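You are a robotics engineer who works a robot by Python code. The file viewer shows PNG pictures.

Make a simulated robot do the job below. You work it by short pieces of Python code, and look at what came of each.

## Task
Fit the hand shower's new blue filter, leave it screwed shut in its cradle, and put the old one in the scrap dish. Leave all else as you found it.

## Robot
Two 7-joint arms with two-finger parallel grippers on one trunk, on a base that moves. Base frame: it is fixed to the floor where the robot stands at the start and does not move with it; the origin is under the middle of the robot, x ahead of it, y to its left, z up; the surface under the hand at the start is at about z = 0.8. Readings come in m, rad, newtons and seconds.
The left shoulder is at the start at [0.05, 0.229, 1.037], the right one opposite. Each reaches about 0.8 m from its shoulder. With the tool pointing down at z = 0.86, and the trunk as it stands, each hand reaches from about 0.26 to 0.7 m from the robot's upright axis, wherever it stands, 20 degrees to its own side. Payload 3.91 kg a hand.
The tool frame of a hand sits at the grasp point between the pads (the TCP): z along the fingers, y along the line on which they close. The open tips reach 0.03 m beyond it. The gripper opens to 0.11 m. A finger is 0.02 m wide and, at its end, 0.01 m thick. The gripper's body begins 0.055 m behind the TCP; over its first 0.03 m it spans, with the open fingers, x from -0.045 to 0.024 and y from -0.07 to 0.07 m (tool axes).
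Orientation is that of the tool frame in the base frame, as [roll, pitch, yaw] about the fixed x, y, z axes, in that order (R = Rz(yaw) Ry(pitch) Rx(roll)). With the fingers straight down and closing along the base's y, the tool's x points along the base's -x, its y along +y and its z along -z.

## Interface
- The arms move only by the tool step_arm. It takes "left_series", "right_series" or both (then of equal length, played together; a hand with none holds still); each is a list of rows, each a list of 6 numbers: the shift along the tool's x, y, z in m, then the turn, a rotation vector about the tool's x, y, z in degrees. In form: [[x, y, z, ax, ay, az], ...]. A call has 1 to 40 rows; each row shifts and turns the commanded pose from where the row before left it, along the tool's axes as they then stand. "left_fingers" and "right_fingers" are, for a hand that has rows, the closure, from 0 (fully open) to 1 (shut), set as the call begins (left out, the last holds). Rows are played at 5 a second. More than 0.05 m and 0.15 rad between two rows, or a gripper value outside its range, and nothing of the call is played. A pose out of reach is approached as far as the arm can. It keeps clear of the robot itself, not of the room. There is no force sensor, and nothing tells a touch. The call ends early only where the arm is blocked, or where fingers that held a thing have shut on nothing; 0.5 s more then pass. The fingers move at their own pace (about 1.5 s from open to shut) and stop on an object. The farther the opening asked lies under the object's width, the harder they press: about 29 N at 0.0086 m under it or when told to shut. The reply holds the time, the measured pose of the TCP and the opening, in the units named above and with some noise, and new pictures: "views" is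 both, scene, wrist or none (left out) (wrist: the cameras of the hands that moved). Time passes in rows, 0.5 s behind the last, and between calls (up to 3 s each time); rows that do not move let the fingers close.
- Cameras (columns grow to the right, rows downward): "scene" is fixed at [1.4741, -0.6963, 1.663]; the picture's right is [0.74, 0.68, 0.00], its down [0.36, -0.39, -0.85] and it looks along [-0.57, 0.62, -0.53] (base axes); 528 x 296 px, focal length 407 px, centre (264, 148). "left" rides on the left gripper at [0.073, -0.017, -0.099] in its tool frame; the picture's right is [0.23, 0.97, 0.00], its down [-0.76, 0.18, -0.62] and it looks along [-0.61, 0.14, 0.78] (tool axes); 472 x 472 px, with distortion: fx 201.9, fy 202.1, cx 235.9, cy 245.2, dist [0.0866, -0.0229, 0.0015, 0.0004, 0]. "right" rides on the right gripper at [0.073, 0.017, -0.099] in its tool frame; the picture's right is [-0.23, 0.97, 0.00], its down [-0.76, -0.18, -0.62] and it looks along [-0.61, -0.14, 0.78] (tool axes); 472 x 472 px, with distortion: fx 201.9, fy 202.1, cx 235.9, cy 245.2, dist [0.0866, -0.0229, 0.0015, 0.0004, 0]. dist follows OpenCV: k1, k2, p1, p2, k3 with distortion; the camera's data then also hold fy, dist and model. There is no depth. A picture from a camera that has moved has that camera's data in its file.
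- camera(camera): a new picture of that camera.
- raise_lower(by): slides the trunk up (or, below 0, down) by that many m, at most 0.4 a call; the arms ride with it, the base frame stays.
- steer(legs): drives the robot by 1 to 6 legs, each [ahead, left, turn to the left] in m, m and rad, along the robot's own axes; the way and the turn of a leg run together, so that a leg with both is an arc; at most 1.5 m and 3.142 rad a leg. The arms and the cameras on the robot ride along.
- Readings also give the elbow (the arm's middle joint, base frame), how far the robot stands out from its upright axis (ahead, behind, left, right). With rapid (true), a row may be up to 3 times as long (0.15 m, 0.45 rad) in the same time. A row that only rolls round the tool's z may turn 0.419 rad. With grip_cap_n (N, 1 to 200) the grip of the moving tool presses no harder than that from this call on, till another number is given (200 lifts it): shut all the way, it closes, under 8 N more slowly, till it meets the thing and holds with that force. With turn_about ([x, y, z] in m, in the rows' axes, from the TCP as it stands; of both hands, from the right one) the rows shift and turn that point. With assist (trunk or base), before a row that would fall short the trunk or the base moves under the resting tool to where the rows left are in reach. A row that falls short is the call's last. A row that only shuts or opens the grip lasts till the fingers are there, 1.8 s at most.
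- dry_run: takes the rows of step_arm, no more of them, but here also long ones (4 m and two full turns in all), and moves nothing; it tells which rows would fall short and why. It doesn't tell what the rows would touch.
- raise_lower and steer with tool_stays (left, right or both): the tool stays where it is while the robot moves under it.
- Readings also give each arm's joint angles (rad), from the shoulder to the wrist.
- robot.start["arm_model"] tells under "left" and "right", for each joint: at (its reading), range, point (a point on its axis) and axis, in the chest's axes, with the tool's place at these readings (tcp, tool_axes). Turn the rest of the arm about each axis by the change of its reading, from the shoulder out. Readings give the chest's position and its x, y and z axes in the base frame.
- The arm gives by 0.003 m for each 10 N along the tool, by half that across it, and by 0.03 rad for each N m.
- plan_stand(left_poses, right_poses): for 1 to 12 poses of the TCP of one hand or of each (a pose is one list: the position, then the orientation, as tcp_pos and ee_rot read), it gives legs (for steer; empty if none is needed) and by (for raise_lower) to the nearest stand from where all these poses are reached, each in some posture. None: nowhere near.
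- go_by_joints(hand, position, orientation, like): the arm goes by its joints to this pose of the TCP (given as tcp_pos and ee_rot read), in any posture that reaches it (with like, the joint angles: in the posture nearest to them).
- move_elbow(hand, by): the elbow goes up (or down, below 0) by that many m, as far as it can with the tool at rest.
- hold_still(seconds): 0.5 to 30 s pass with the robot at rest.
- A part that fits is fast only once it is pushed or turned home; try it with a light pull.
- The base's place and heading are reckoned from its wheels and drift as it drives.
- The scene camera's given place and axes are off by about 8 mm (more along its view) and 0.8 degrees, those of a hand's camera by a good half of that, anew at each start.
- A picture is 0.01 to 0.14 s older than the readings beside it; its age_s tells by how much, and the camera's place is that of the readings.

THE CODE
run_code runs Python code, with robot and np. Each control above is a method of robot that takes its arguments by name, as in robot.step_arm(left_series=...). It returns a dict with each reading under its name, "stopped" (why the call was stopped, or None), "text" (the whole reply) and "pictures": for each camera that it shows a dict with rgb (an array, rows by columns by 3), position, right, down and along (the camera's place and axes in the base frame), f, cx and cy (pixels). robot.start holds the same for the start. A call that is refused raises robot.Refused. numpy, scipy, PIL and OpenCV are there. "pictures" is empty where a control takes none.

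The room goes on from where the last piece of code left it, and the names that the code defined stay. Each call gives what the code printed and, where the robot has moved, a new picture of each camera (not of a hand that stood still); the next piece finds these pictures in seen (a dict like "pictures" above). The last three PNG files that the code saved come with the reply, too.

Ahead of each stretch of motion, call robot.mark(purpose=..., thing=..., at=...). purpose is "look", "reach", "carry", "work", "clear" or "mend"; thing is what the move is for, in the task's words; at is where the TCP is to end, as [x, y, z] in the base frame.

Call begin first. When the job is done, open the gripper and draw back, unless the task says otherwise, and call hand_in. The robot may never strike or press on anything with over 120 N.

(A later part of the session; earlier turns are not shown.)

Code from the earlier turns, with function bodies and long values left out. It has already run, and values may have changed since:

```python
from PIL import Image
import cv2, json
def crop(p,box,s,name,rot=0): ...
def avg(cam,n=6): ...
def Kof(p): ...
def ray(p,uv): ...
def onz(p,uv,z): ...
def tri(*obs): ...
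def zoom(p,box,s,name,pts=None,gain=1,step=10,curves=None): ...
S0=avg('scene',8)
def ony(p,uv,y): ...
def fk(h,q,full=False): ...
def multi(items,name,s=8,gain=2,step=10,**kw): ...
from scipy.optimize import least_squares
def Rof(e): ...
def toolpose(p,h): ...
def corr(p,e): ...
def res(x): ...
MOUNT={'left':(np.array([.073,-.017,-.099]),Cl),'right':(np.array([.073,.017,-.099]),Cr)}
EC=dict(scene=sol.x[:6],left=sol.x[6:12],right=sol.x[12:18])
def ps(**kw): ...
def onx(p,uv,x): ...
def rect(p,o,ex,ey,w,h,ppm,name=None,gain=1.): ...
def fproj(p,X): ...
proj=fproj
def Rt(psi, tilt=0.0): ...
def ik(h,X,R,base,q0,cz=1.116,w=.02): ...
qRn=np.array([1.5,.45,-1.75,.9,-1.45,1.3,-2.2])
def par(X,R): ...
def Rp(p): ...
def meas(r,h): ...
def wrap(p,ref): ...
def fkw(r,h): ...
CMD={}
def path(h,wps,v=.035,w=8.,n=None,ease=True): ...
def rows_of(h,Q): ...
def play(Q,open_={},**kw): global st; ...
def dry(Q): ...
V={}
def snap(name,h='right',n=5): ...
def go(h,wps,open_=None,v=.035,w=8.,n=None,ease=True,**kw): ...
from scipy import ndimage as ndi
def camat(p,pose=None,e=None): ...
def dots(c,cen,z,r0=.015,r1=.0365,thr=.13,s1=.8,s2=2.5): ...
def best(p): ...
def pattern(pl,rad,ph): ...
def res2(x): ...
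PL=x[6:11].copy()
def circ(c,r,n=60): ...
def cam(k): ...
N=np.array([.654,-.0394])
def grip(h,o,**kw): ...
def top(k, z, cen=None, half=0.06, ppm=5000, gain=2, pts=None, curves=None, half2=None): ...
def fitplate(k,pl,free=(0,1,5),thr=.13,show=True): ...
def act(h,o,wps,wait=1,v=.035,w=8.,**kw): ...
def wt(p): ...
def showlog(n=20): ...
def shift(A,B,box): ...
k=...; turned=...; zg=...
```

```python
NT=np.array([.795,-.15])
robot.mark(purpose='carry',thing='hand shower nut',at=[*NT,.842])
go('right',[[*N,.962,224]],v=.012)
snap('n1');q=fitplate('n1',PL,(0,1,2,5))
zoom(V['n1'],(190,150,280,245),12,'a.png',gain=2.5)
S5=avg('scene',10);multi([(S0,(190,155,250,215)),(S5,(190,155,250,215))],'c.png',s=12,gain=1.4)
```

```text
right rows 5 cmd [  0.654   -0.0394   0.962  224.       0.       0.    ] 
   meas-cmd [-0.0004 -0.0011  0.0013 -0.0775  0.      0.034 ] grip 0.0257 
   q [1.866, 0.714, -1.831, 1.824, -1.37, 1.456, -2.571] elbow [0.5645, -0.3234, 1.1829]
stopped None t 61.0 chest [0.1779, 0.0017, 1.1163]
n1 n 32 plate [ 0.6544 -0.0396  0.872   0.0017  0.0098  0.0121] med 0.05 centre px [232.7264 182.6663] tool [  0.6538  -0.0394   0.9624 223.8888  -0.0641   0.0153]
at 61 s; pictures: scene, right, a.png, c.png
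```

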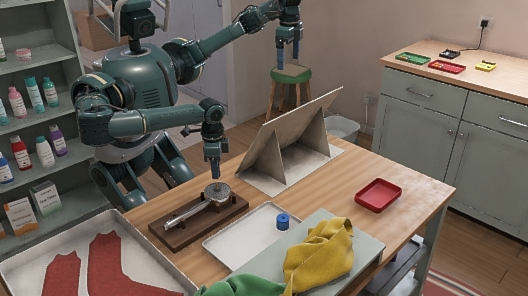

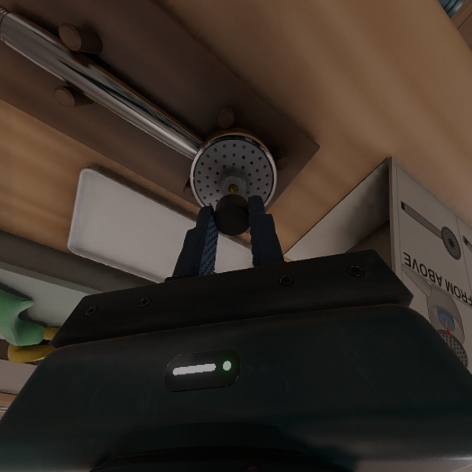

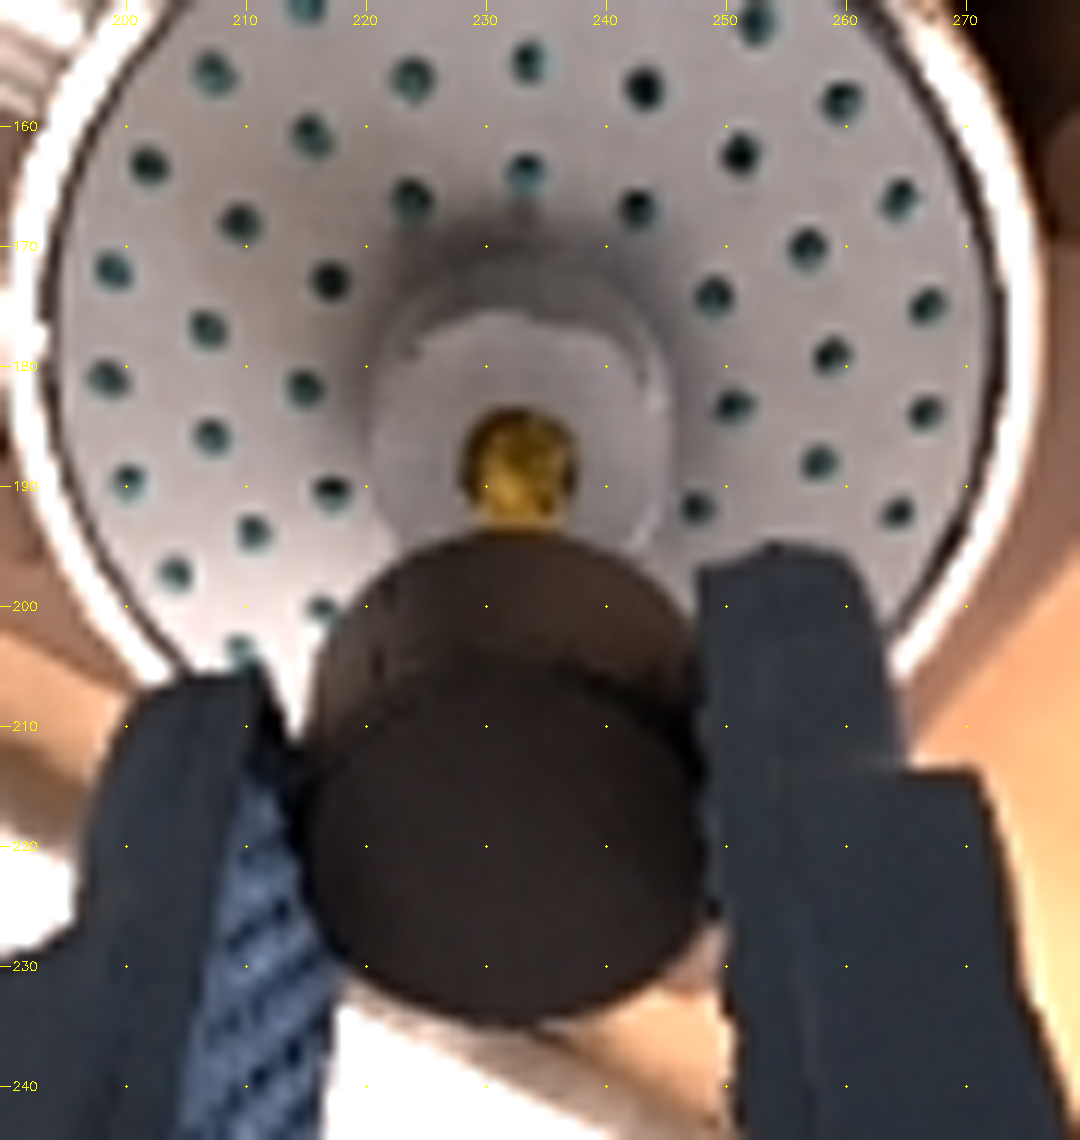

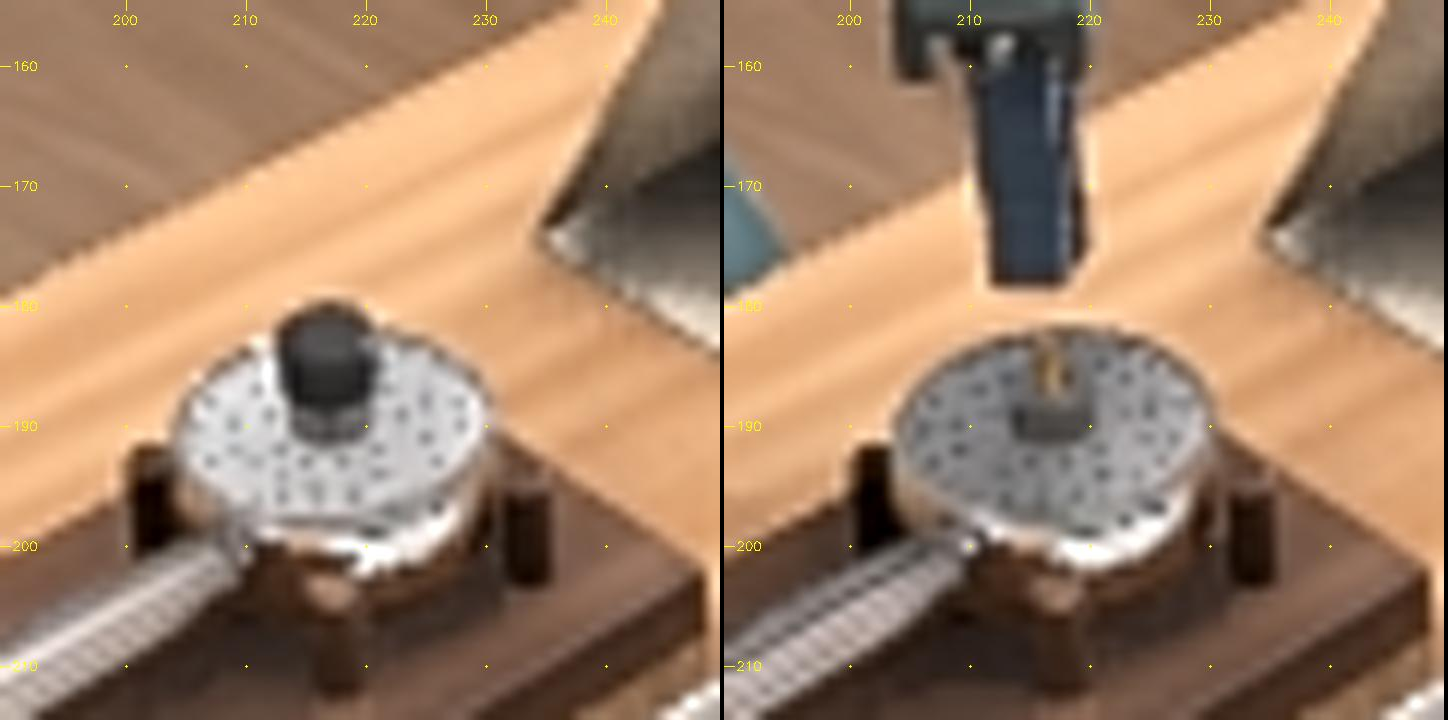

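```python
def edges(c,cen,r,a0,a1,n=24,rng=2.5,sign=0,wts=(1,1,1),Rm=np.eye(3)):
    # angles in degrees from the side that faces the camera
    cen=np.array(cen,float);d=Rm.T@(c['position']-cen);a=np.arctan2(d[1],d[0])+np.radians(np.linspace(a0,a1,n))
    E=lambda a:cen+r*np.c_[np.cos(a),np.sin(a),0*a]@Rm.T
    uv=proj(c,E(a));t=proj(c,E(a+.01))-uv;t/=np.linalg.norm(t,axis=1)[:,None];nr=np.c_[t[:,1],-t[:,0]]
    nr*=np.sign(((uv-proj(c,cen))*nr).sum(1))[:,None]
    g=ndi.gaussian_filter(np.asarray(c['rgb'],float)@np.array(wts,float),.5);s=np.arange(-rng,rng+.01,.1);out=[]
    g=ndi.spline_filter(g)
    for p,m,tt in zip(uv,nr,t):
        pr=sum(ndi.map_coordinates(g,[p[1]+s*m[1]+k*tt[1],p[0]+s*m[0]+k*tt[0]],order=3,prefilter=False) for k in (-.7,0,.7));gr=np.gradient(pr)
        gr=abs(gr) if sign==0 else gr*sign;i=gr.argmax()
        if 0<i<len(s)-1: out.append(p+s[i]*m)
    return np.array(out)
def rays(c,uv):
    xy=cv2.undistortPointsIter(np.array(uv,float)[:,None],Kof(c),np.asarray(c.get('dist',np.zeros(5)),float),None,None,(3,100,1e-9))[:,0]
    return xy[:,:1]*c['right']+xy[:,1:]*c['down']+c['along']
def cres(c,uv,cen,r):
    v=rays(c,uv);t=(cen[2]-c['position'][2])/v[:,2];X=c['position']+v*t[:,None]
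    return (np.linalg.norm(X[:,:2]-np.array(cen[:2]),axis=1)-r)/t*c['f']
def fitc(c,uv,z,r=None,x0=None):
    v=rays(c,uv);X=c['position']+v*((z-c['position'][2])/v[:,2])[:,None];x0=X[:,:2].mean(0) if x0 is None else x0
    if r is None: s=least_squares(lambda x:cres(c,uv,[x[0],x[1],z],x[2]),np.r_[x0,.02],loss='cauchy',f_scale=.3)
    else: s=least_squares(lambda x:cres(c,uv,[x[0],x[1],z],r),x0,loss='cauchy',f_scale=.3)
    return s.x
def show(items,name,s=8,gain=2.2,cols=None):
    ims=[]
    for c,cen,hw,curves,pts in items:
        u,v=np.clip(np.round(proj(c,cen)[0]).astype(int),hw,[c['rgb'].shape[1]-hw,c['rgb'].shape[0]-hw]);zoom(c,(u-hw,v-hw,u+hw,v+hw),s/hw*30,'_t.jpg',gain=gain,curves=[proj(c,x) for x in curves],pts=pts);ims.append(np.array(Image.open('_t.jpg')))
    cols=cols or len(ims)
    while len(ims)%cols: ims.append(ims[0]*0)
    Image.fromarray(np.vstack([np.hstack(ims[i:i+cols]) for i in range(0,len(ims),cols)])).save(name)
F=np.array([.864,.0335,.836,.803,.0175]);fv=['a0','a1','a3']
for it in range(3):
    ob2=[]
    for k in fv:
        c=cam(k);ob2.append((c,edges(c,F[:3],F[4],100,260,rng=3,sign=1,wts=(1,0,-1)),2));ob2.append((c,edges(c,[*F[:2],F[3]],F[4],-80,80,rng=3,sign=1,wts=(1,0,0)),3));ob2.append((c,edges(c,F[:3],F[4],-70,70,rng=2,sign=-1,wts=(0,0,1)),2))
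    F=least_squares(lambda x:np.concatenate([cres(c,uv,[x[0],x[1],x[i]],x[4]) for c,uv,i in ob2 if len(uv)]),F,loss='cauchy',f_scale=.4).x;print(F)
show([(cam(k),[*F[:2],.82],35,[circ(F[:3],F[4]),circ([*F[:2],F[3]],F[4]),circ(F[:3],.005,16)],None) for k in fv],'a.png')
c=cam('n1');tz=best(V['n1'])
e1=edges(c,[*tz[:2],tz[2]-.018],.013,120,240,sign=1);e2=edges(c,[*tz[:2],tz[2]-.036],.013,-70,60,sign=1)
for z in (.017,.018,.019): print('top',z,fitc(c,e1,tz[2]-z,.013,tz[:2])-tz[:2])
for z in (.034,.036,.038): print('bot',z,fitc(c,e2,tz[2]-z,.013,tz[:2])-tz[:2])
show([(c,[*q[:2],.9],35,[circ([*q[:2],.884],.013),circ([*q[:2],.8715],.013),circ([*q[:2],.884],.005,20),circ([*q[:2],.896],.003,12)],None)],'b.png',s=15)
```

```text
[0.8663 0.0328 0.8365 0.8008 0.0193]
[0.8673 0.033  0.8359 0.8002 0.0198]
[0.8672 0.0329 0.836  0.8003 0.0198]
top 0.017 [-0.0009 -0.0007]
top 0.018 [-0.0002 -0.0003]
top 0.019 [0.0004 0.0001]
bot 0.034 [-0.0008 -0.0005]
bot 0.036 [-0.     -0.0001]
bot 0.038 [0.0008 0.0003]
at 61 s; pictures: a.png, b.png
```

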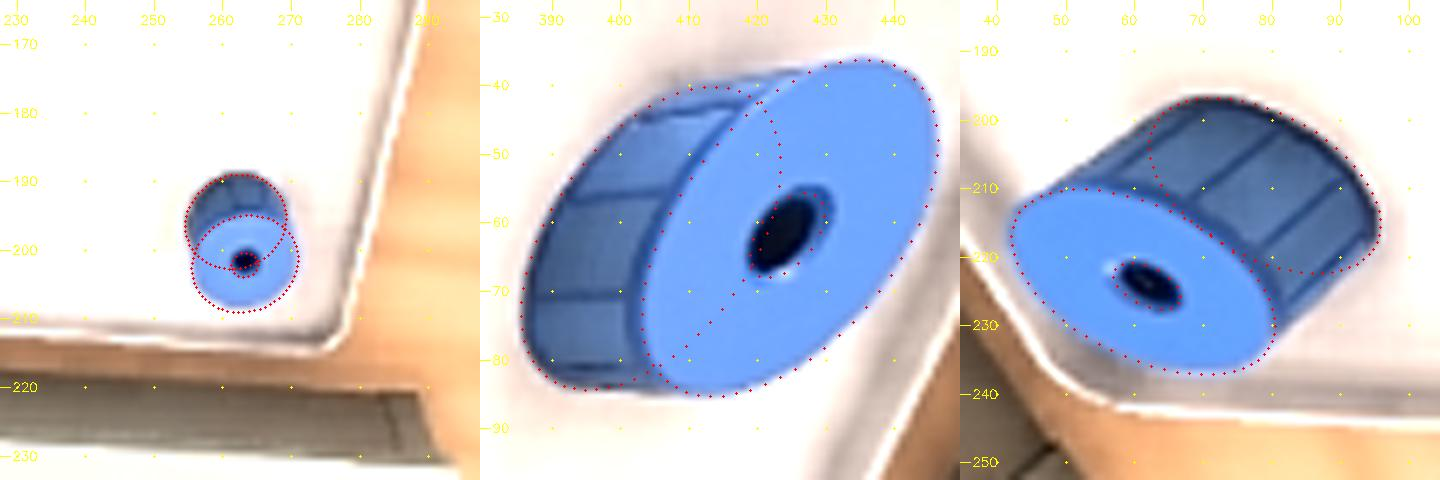

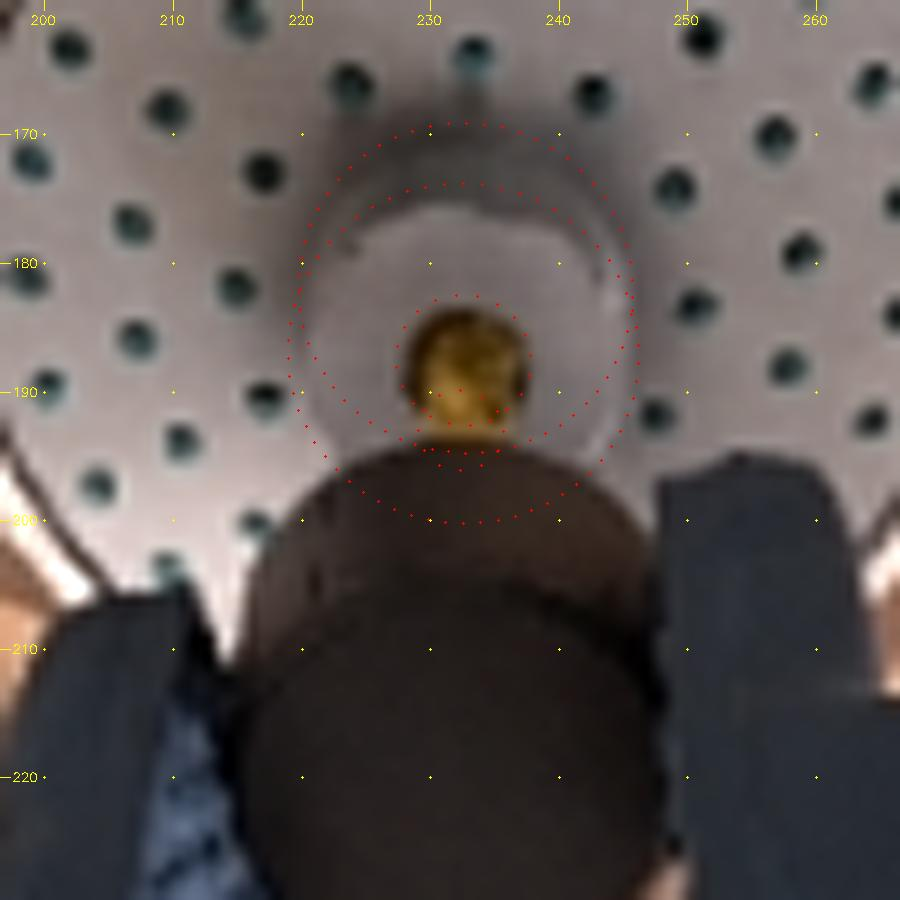

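```python
NT=np.array([.797,-.152])
robot.mark(purpose='carry',thing='hand shower nut',at=[*NT,.8378])
Q=path('right',[[.715,-.09,.955,195],[.785,-.143,.905,155],[*NT,.865,150]]);dry({'right':Q})
def chain(h,*segs):
    keep=CMD[h].copy();out=[]
    for wps,kw in segs:
        Q=path(h,wps,**kw);out.append(Q);CMD[h]=Q[-1]
    CMD[h]=keep;return np.vstack(out)
play({'right':chain('right',([[.715,-.09,.955,195],[.785,-.143,.905,155],[*NT,.862,150]],{}),([[*NT,.8378,150]],dict(v=.007,ease=False)))})
snap('n2');showlog(2)
multi([(V['n1'],(180,150,290,270)),(V['n2'],(180,150,290,270))],'b.png',s=6,gain=1.8)
```

```text
every row is in reach
right rows 16 cmd [  0.797   -0.152    0.8378 150.       0.       0.    ] 
   meas-cmd [ 0.0008  0.0002  0.0006 -0.1142 -0.0573  0.0913] grip 0.0257 
   q [1.627, 0.726, -1.976, 1.227, -1.401, 1.241, -1.887] elbow [0.5763, -0.3256, 1.1231]
stopped None t 64.4 chest [0.1778, 0.0017, 1.1164]
r [  0.654   -0.0394   0.962  224.    ] m [-0.0004 -0.0011  0.0013 -0.0775] fk [ 0.0007  0.0014  0.0002 -0.1779] tilt [-0.03  0.02]
r [  0.797   -0.152    0.8378 150.    ] m [ 0.0008  0.0002  0.0006 -0.1142] fk [ 0.0016  0.0017 -0.     -0.0375] tilt [-0.05  0.04]
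at 64 s; pictures: scene, right, b.png
```

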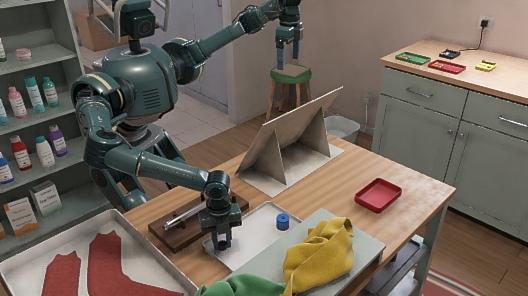

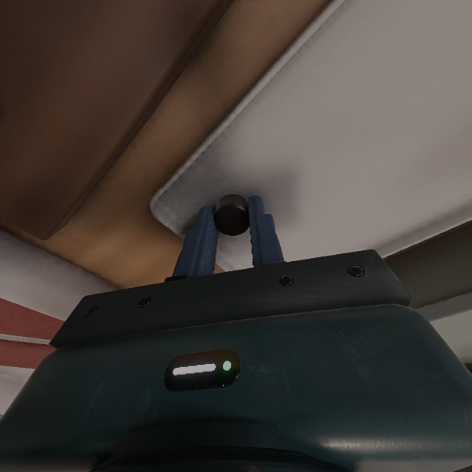

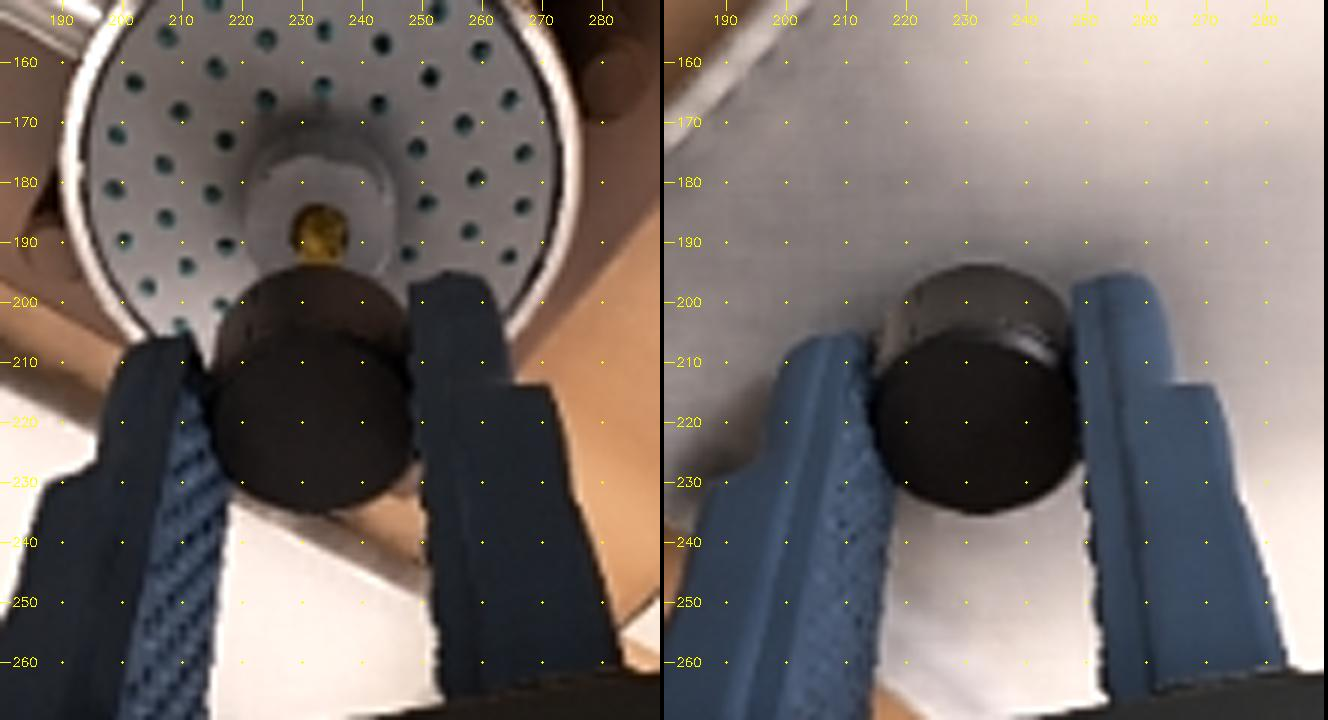

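```python
robot.mark(purpose='clear',thing='hand shower nut',at=[*NT,.875])
grip('right',.042);snap('n3')
print(shift(V['n2'],V['n3'],(222,228,242,239)),shift(V['n2'],V['n3'],(223,189,243,200)))
robot.mark(purpose='reach',thing='hand shower face plate',at=[*N,.905])
go('right',[[*NT,.875,150],[.765,-.127,.93,150],[.68,-.06,.955,150],[*N,.94,150]],v=.03)
snap('p0');q=fitplate('p0',PL,(0,1,2,5));q=fitplate('p0',np.r_[PL[:2],.8715,0,0],(0,1,5));showlog(2)
multi([(V['n3'],(180,150,290,270)),(V['p0'],(180,150,290,270))],'b.png',s=6,gain=1.8)
zoom(V['p0'],(205,170,262,225),18,'a.png',gain=2.5)
```

```text
right rows 1 cmd [  0.797   -0.152    0.8378 150.       0.       0.    ] 
   meas-cmd [ 0.0008  0.0002  0.0005 -0.1142 -0.0573  0.0913] grip 0.042 
   q [1.627, 0.726, -1.976, 1.229, -1.401, 1.241, -1.887] elbow [0.5763, -0.3256, 1.1231]
stopped None t 65.2 chest [0.1779, 0.0017, 1.1164]
[0.1766 0.1084] [0.0527 0.1677]
right rows 11 cmd [  0.654   -0.0394   0.94   150.       0.       0.    ] 
   meas-cmd [-0.0012 -0.0007 -0.0002 -0.1142  0.0573  0.0913] grip 0.042 
   q [1.878, 0.7, -1.92, 1.833, -1.381, 1.372, -1.278] elbow [0.567, -0.3238, 1.1867]
stopped None t 67.9 chest [0.1779, 0.0017, 1.1162]
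p0 n 40 plate [ 0.6534 -0.039   0.8713  0.0017  0.0098  0.0093] med 0.06 centre px [232.8219 191.9994] tool [  0.6533  -0.0388   0.9393 149.9475   0.0614   0.0256]
p0 n 40 plate [ 0.6533 -0.039   0.8715  0.      0.      0.0103] med 0.07 centre px [232.8201 192.0287] tool [  0.6533  -0.0388   0.9393 149.9475   0.0614   0.0256]
r [  0.797   -0.152    0.8378 150.    ] m [ 0.0008  0.0002  0.0005 -0.1142] fk [ 0.0012  0.0022 -0.0001  0.0694] tilt [-0.04  0.06]
r [  0.654   -0.0394   0.94   150.    ] m [-0.0012 -0.0007 -0.0002 -0.1142] fk [ 0.0002  0.0014 -0.0011 -0.0461] tilt [-0.08 -0.04]
at 68 s; pictures: scene, right, b.png, a.png
```

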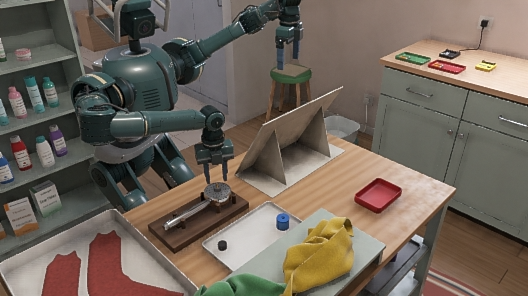

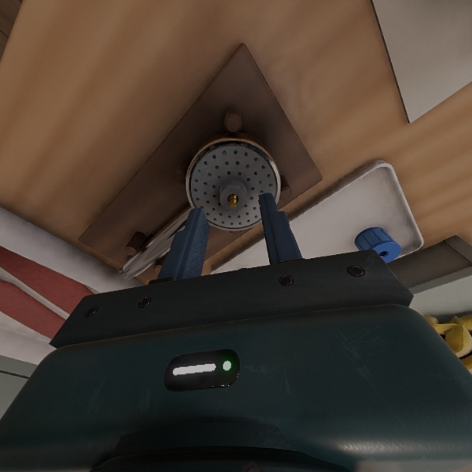

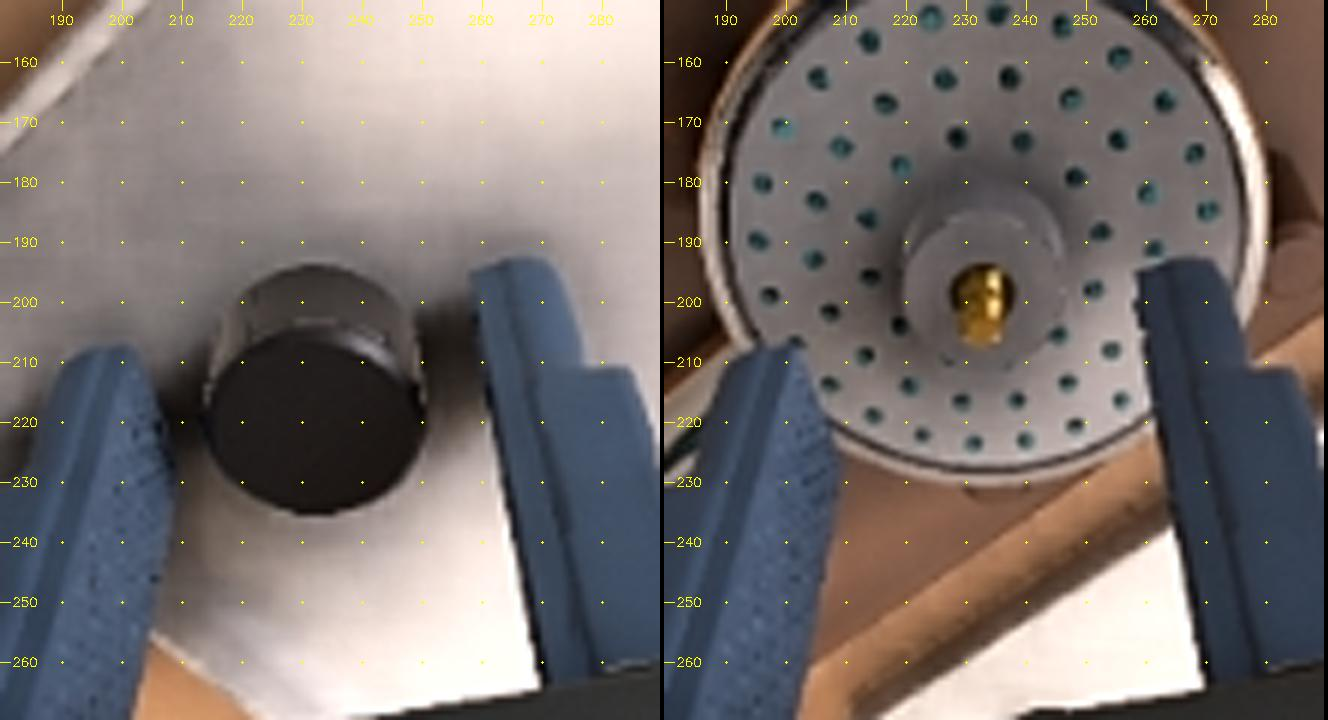

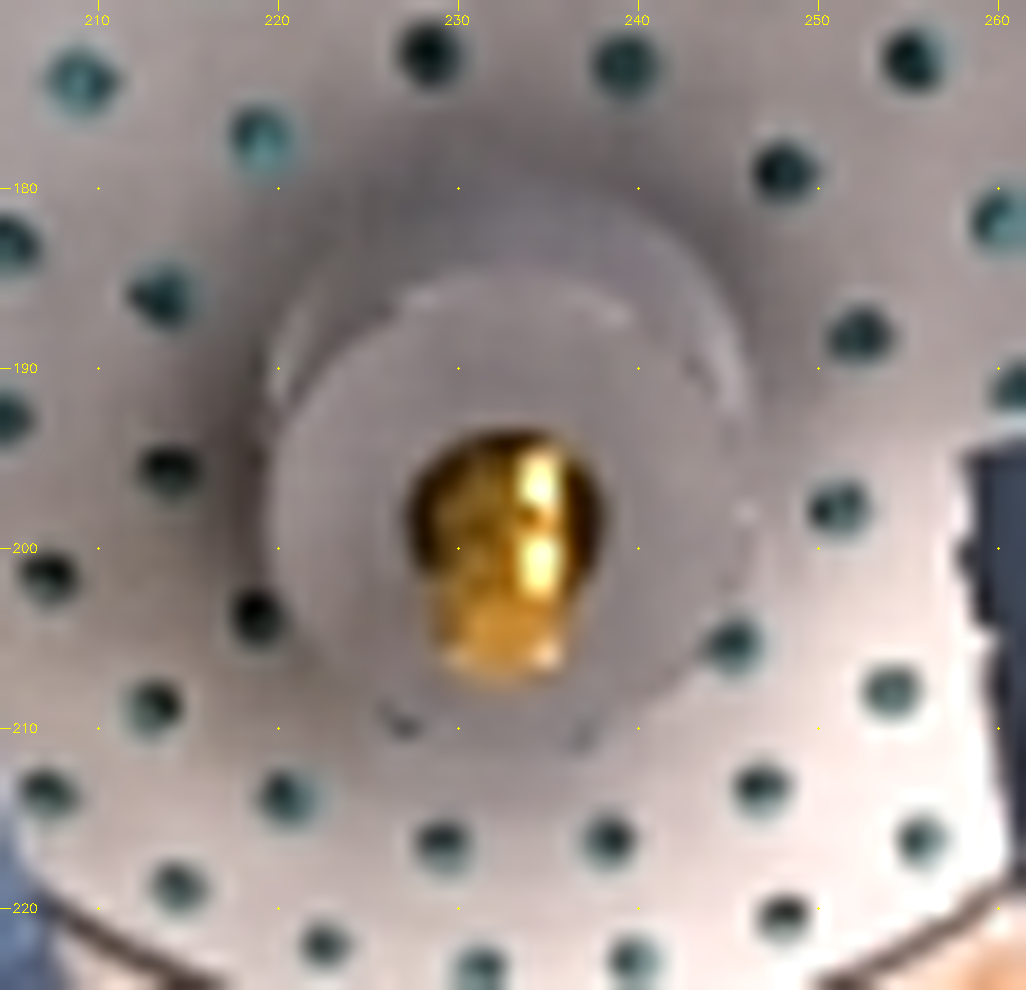

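```python
robot.mark(purpose='reach',thing='hand shower face plate',at=[*N,.905])
go('right',[[*N,.905,150]],v=.012);snap('p1');fitplate('p1',np.r_[PL[:2],.8715,0,0],(0,1,2,5))
PT_=np.array([.813,-.068])
robot.mark(purpose='carry',thing='hand shower face plate',at=[*PT_,.84])
act('right',0.,[[*N,.950,150]],wait=2,v=.01)
snap('p2');fitplate('p2',np.r_[PL[:2],.9165,0,0],(0,1,2,3,4,5));showlog(2)
multi([(V['p1'],(170,130,300,270)),(V['p2'],(170,130,300,270))],'b.png',s=5.5,gain=1.8)
S6=avg('scene',10);multi([(S0,(190,155,250,215)),(S6,(190,155,250,215))],'c.png',s=12,gain=1.4)
```

```text
right rows 5 cmd [  0.654   -0.0394   0.905  150.       0.       0.    ] 
   meas-cmd [ 0.0003 -0.0003  0.0001 -0.1142 -0.0573  0.0913] grip 0.042 
   q [1.833, 0.686, -1.969, 1.827, -1.428, 1.3, -1.271] elbow [0.5691, -0.3173, 1.1727]
stopped None t 69.3 chest [0.1774, 0.0022, 1.1142]
p1 n 28 plate [ 0.6543 -0.0391  0.8713  0.      0.      0.01  ] med 0.08 centre px [231.7197 211.4475] tool [  0.6541  -0.0382   0.9048 149.9692  -0.0254   0.0292]
right rows 9 cmd [  0.654   -0.0394   0.95   150.       0.       0.    ] 
   meas-cmd [-0.0006  0.      0.0003 -0.1142 -0.0573  0.0913] grip 0.023 
   q [1.902, 0.698, -1.913, 1.827, -1.354, 1.391, -1.286] elbow [0.565, -0.3204, 1.1913]
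stopped None t 71.9 chest [0.1773, 0.0022, 1.1142]
p2 n 30 plate [ 0.6545 -0.0394  0.9166 -0.0032  0.0048  0.01  ] med 0.1 centre px [232.2857 211.6081] tool [  0.6541  -0.0389   0.9499 149.9688  -0.0262   0.0928]
r [  0.654   -0.0394   0.905  150.    ] m [ 0.0003 -0.0003  0.0001 -0.1142] fk [ 0.0006  0.0026 -0.0008  0.0164] tilt [-0.01  0.03]
r [  0.654   -0.0394   0.95   150.    ] m [-0.0006  0.      0.0003 -0.1142] fk [-0.0002  0.0026 -0.0011 -0.0057] tilt [-0.04  0.09]
at 72 s; pictures: scene, right, b.png, c.png
```

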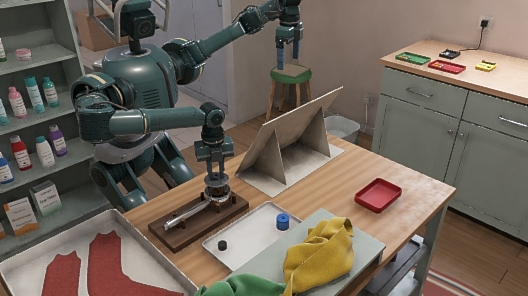

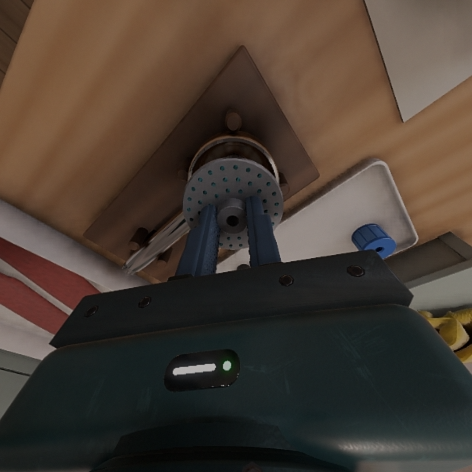

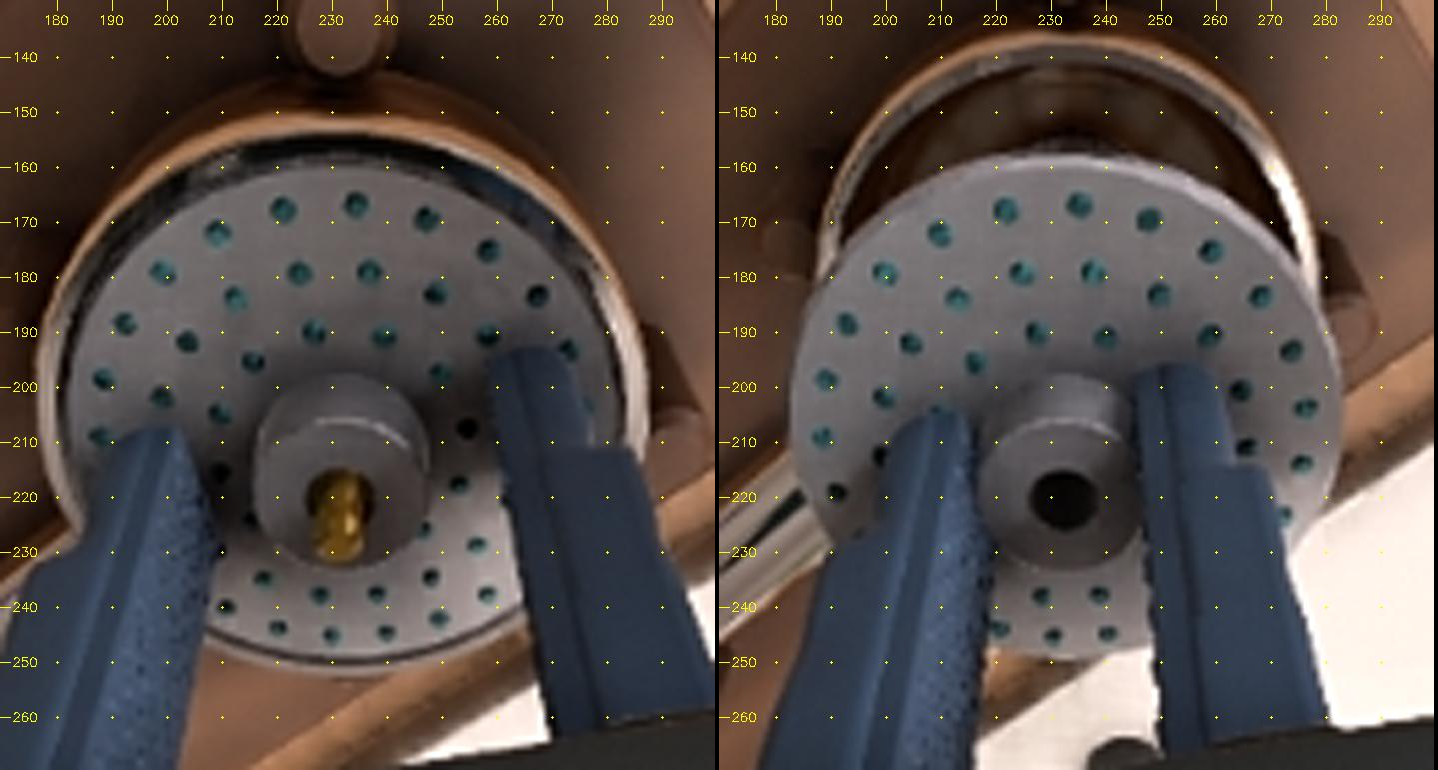

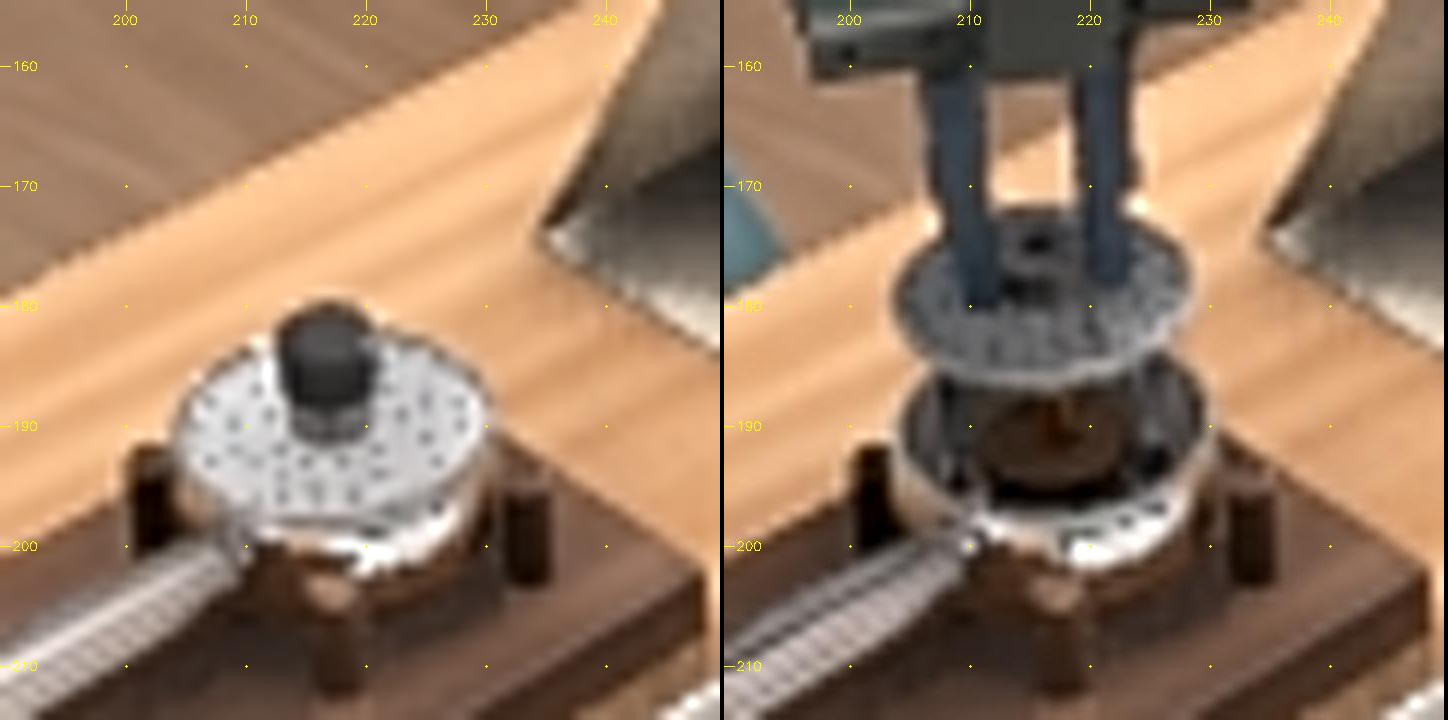

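```python
def fkw(r,h):
    X,R=fk(h,r[h+'_joint angles']);A=np.array(r['chest axes']).T;cp=np.array(r['chest position'])
    if np.linalg.norm(cp[:2]-[.1771,-.0003])<.006: cp[:2]=[.1771,-.0003]
    return par(A@X+cp,A@R)
robot.mark(purpose='carry',thing='hand shower face plate',at=[*PT_,.84])
play({'right':chain('right',([[.73,-.053,.948,150],[.802,-.066,.905,150],[*PT_,.864,150]],dict(v=.03)),([[*PT_,.8398,150]],dict(v=.006,ease=False)))})
snap('p3');fitplate('p3',np.r_[PT_,.8065,0,0],(0,1,2,3,4,5));showlog(1)
def toolcam(k):
    p=V[k];c,C=MOUNT[p['h']];q=dict(p);q['position']=c;q['right'],q['down'],q['along']=C.T;return corr(q,EC[p['h']])
c=toolcam('n3')
for uv in [(257.8,194.7),(272,193),(276,210.5),(283.5,211),(293,250)]: print(uv,onx(c,uv,.0096))
zoom(V['n3'],(240,180,310,270),10,'a.png',gain=2)
multi([(V['p2'],(170,130,300,270)),(V['p3'],(170,130,300,270))],'b.png',s=5.5,gain=1.8)
S7=avg('scene',10);multi([(S0,(190,160,270,250)),(S7,(190,160,270,250))],'c.png',s=9,gain=1.4)
```

```text
right rows 14 cmd [  0.813   -0.068    0.8398 150.       0.       0.    ] 
   meas-cmd [ 0.0009 -0.0006 -0.0004 -0.1142 -0.0573  0.0913] grip 0.023 
   q [1.581, 0.485, -1.922, 1.021, -1.377, 1.281, -1.847] elbow [0.5934, -0.2556, 1.1113]
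stopped None t 75.1 chest [0.1776, 0.0007, 1.1149]
p3 n 31 plate [ 0.8142 -0.0688  0.806  -0.0053  0.0013  0.0091] med 0.07 centre px [232.2131 211.6512] tool [  0.8136  -0.0681   0.8394 149.9731   0.0082   0.0029]
r [  0.813   -0.068    0.8398 150.    ] m [ 0.0009 -0.0006 -0.0004 -0.1142] fk [ 0.0009  0.0001 -0.0011  0.0786] tilt [-0.02  0.02]
(257.8, 194.7) [0.0096 0.0215 0.0314]
(272, 193) [0.0096 0.0315 0.0291]
(276, 210.5) [0.0096 0.0307 0.0044]
(283.5, 211) [0.0096 0.0348 0.0021]
(293, 250) [ 0.0096  0.0328 -0.034 ]
at 75 s; pictures: scene, right, a.png, b.png, c.png
```

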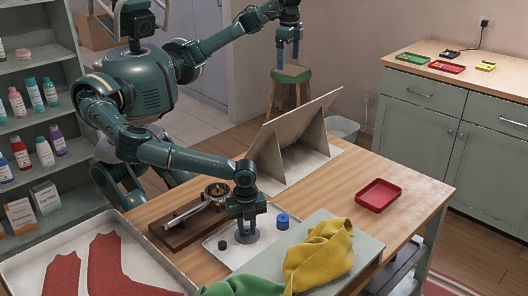

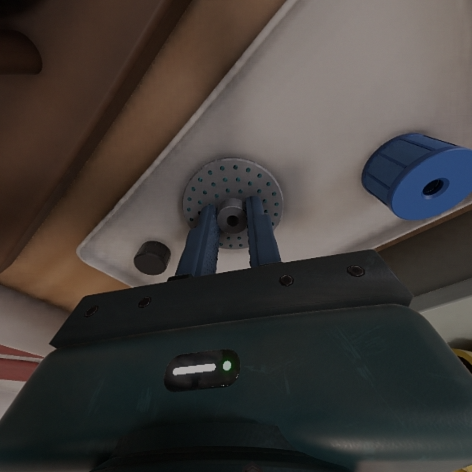

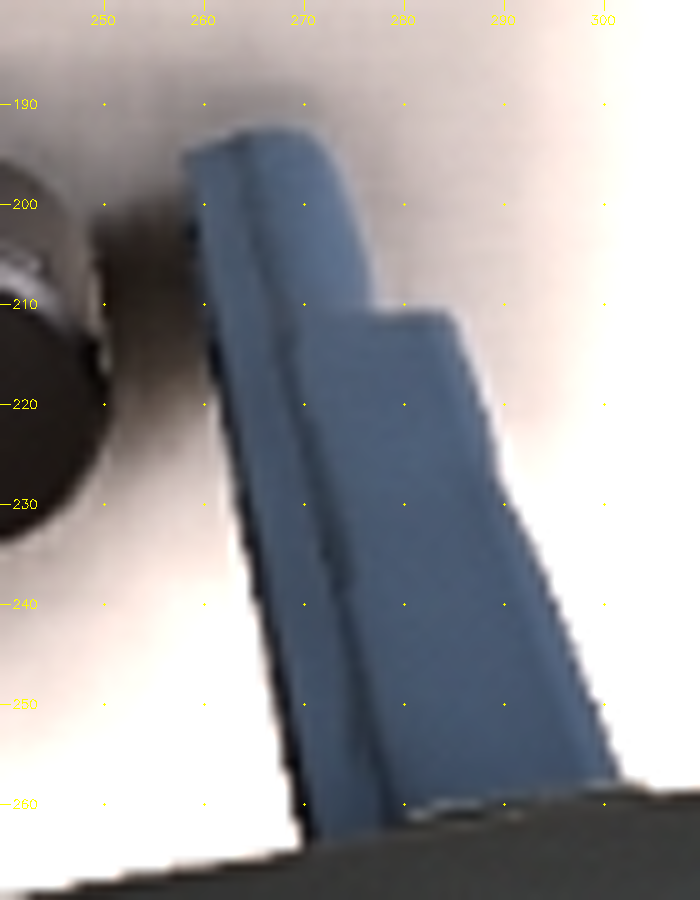

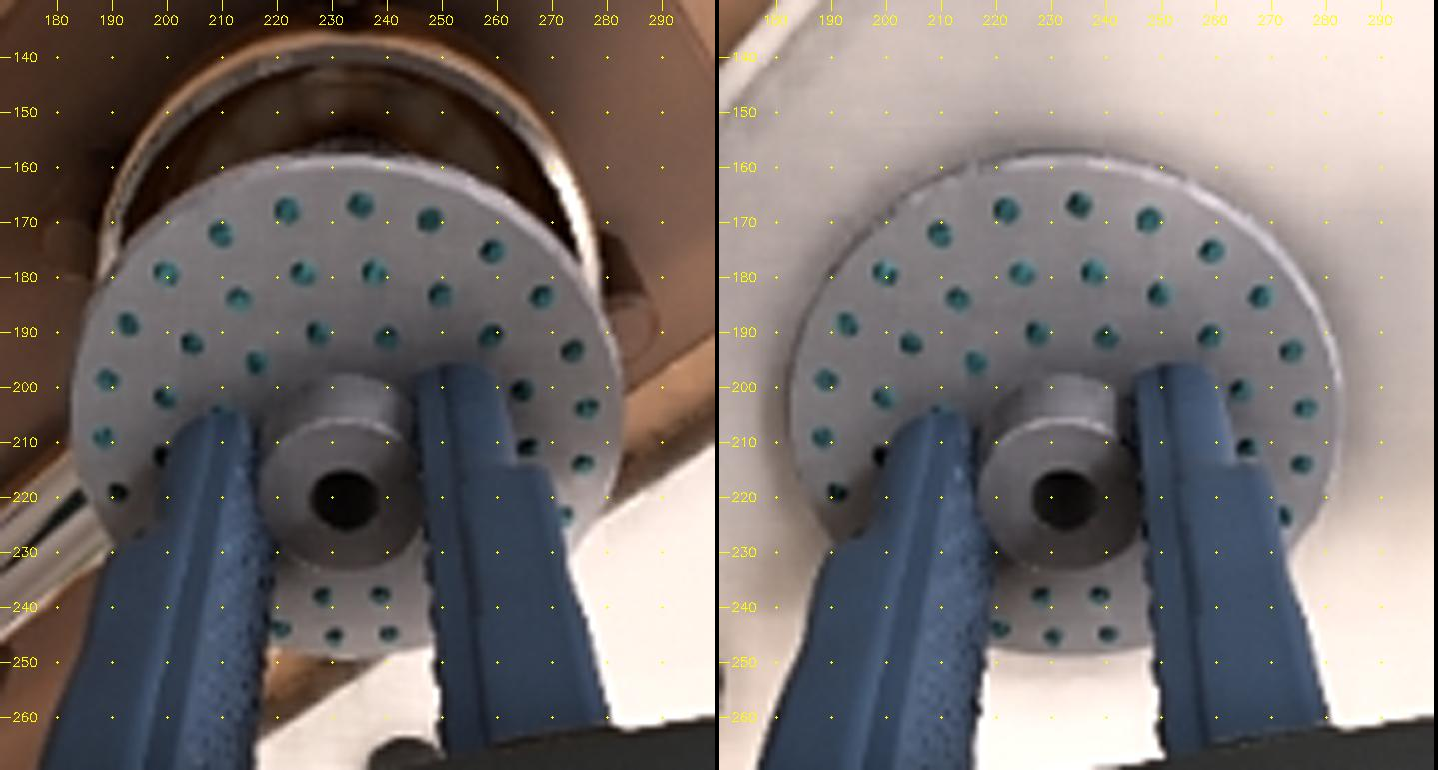

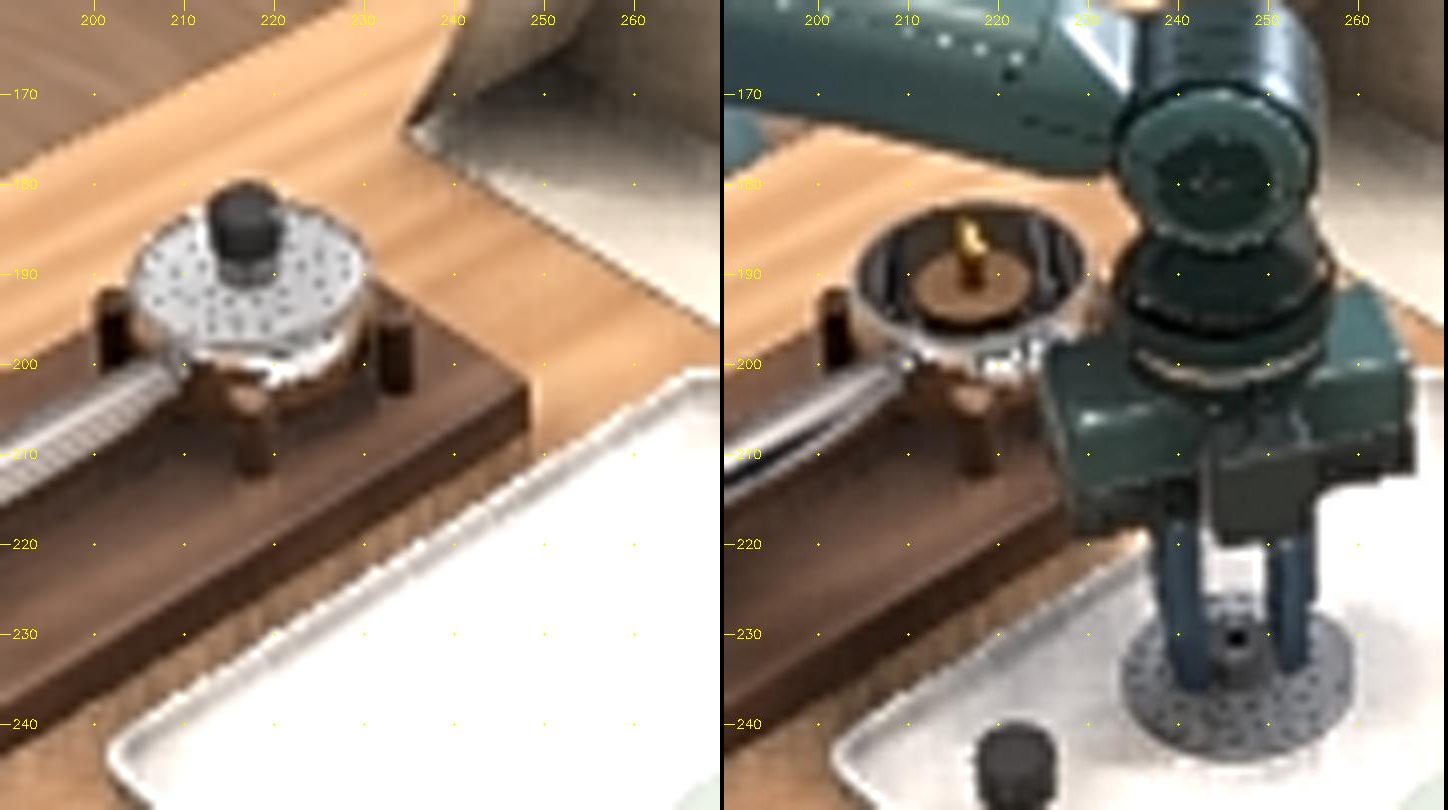

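```python
robot.mark(purpose='clear',thing='hand shower face plate',at=[*PT_,.87])
grip('right',.058);snap('p4');fitplate('p4',np.r_[PT_,.8065,0,0],(0,1,2,5))
fv=['a3','p0','p1','p2','p3'];F=np.array([.8672,.0329,.836,.802,.0198])
for it in range(3):
    ob2=[]
    for k in fv:
        c=cam(k);ob2.append((c,edges(c,F[:3],F[4],100,260,rng=3,sign=1,wts=(1,0,-1)),2));ob2.append((c,edges(c,[*F[:2],F[3]],F[4],-80,80,rng=3,sign=1,wts=(1,0,0)),3));ob2.append((c,edges(c,F[:3],F[4],-70,70,rng=2,sign=-1,wts=(0,0,1)),2))
    F=least_squares(lambda x:np.concatenate([cres(c,uv,[x[0],x[1],x[i]],x[4]) for c,uv,i in ob2 if len(uv)]),F,loss='cauchy',f_scale=.4).x;print(F)
show([(cam(k),[*F[:2],.82],hw,[circ(F[:3],F[4]),circ([*F[:2],F[3]],F[4]),circ(F[:3],.005,16)],None) for k,hw in (('p0',35),('p1',35),('p3',70))],'a.png')
def tippose(X,psi,tilt=0.):
    p=np.r_[X,psi,tilt,0.];p[:3]-=Rp(p)[:,2]*.0311;return p
GF=tippose([F[0]+.0015,F[1],F[2]-.014],185,14);print(GF)
up=lambda p,dz:p+np.array([0,0,dz,0,0,0])
Q=path('right',[[*PT_,.872,150],[.83,-.02,.905,175,10],up(GF,.035),GF]);dry({'right':Q})
print(ik('right',GF[:3],Rp(GF),(.1771,0,15.2),qRn)[:2])
```

```text
right rows 1 cmd [  0.813   -0.068    0.8398 150.       0.       0.    ] 
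   meas-cmd [ 0.0009 -0.0005 -0.0004 -0.1142 -0.0573  0.0913] grip 0.0578 
   q [1.581, 0.485, -1.922, 1.021, -1.377, 1.283, -1.847] elbow [0.5934, -0.2556, 1.1113]
stopped None t 76.1 chest [0.1776, 0.0007, 1.1149]
p4 n 39 plate [ 0.814  -0.0688  0.8061  0.      0.      0.0115] med 0.1 centre px [232.2211 211.5786] tool [  0.8135  -0.0682   0.8394 149.9735  -0.0024   0.0421]
[0.8683 0.0334 0.8353 0.7994 0.0201]
[0.8683 0.0333 0.8353 0.7994 0.0201]
[0.8682 0.0333 0.8354 0.7994 0.0201]
[  0.8623   0.0327   0.8515 185.      14.       0.    ]
every row is in reach
(array([ 1.4893,  0.1866, -1.7388,  0.6989, -1.6472,  1.2064, -2.4078]), np.float64(8.424787284269177e-06))
at 76 s; pictures: scene, right, a.png
```

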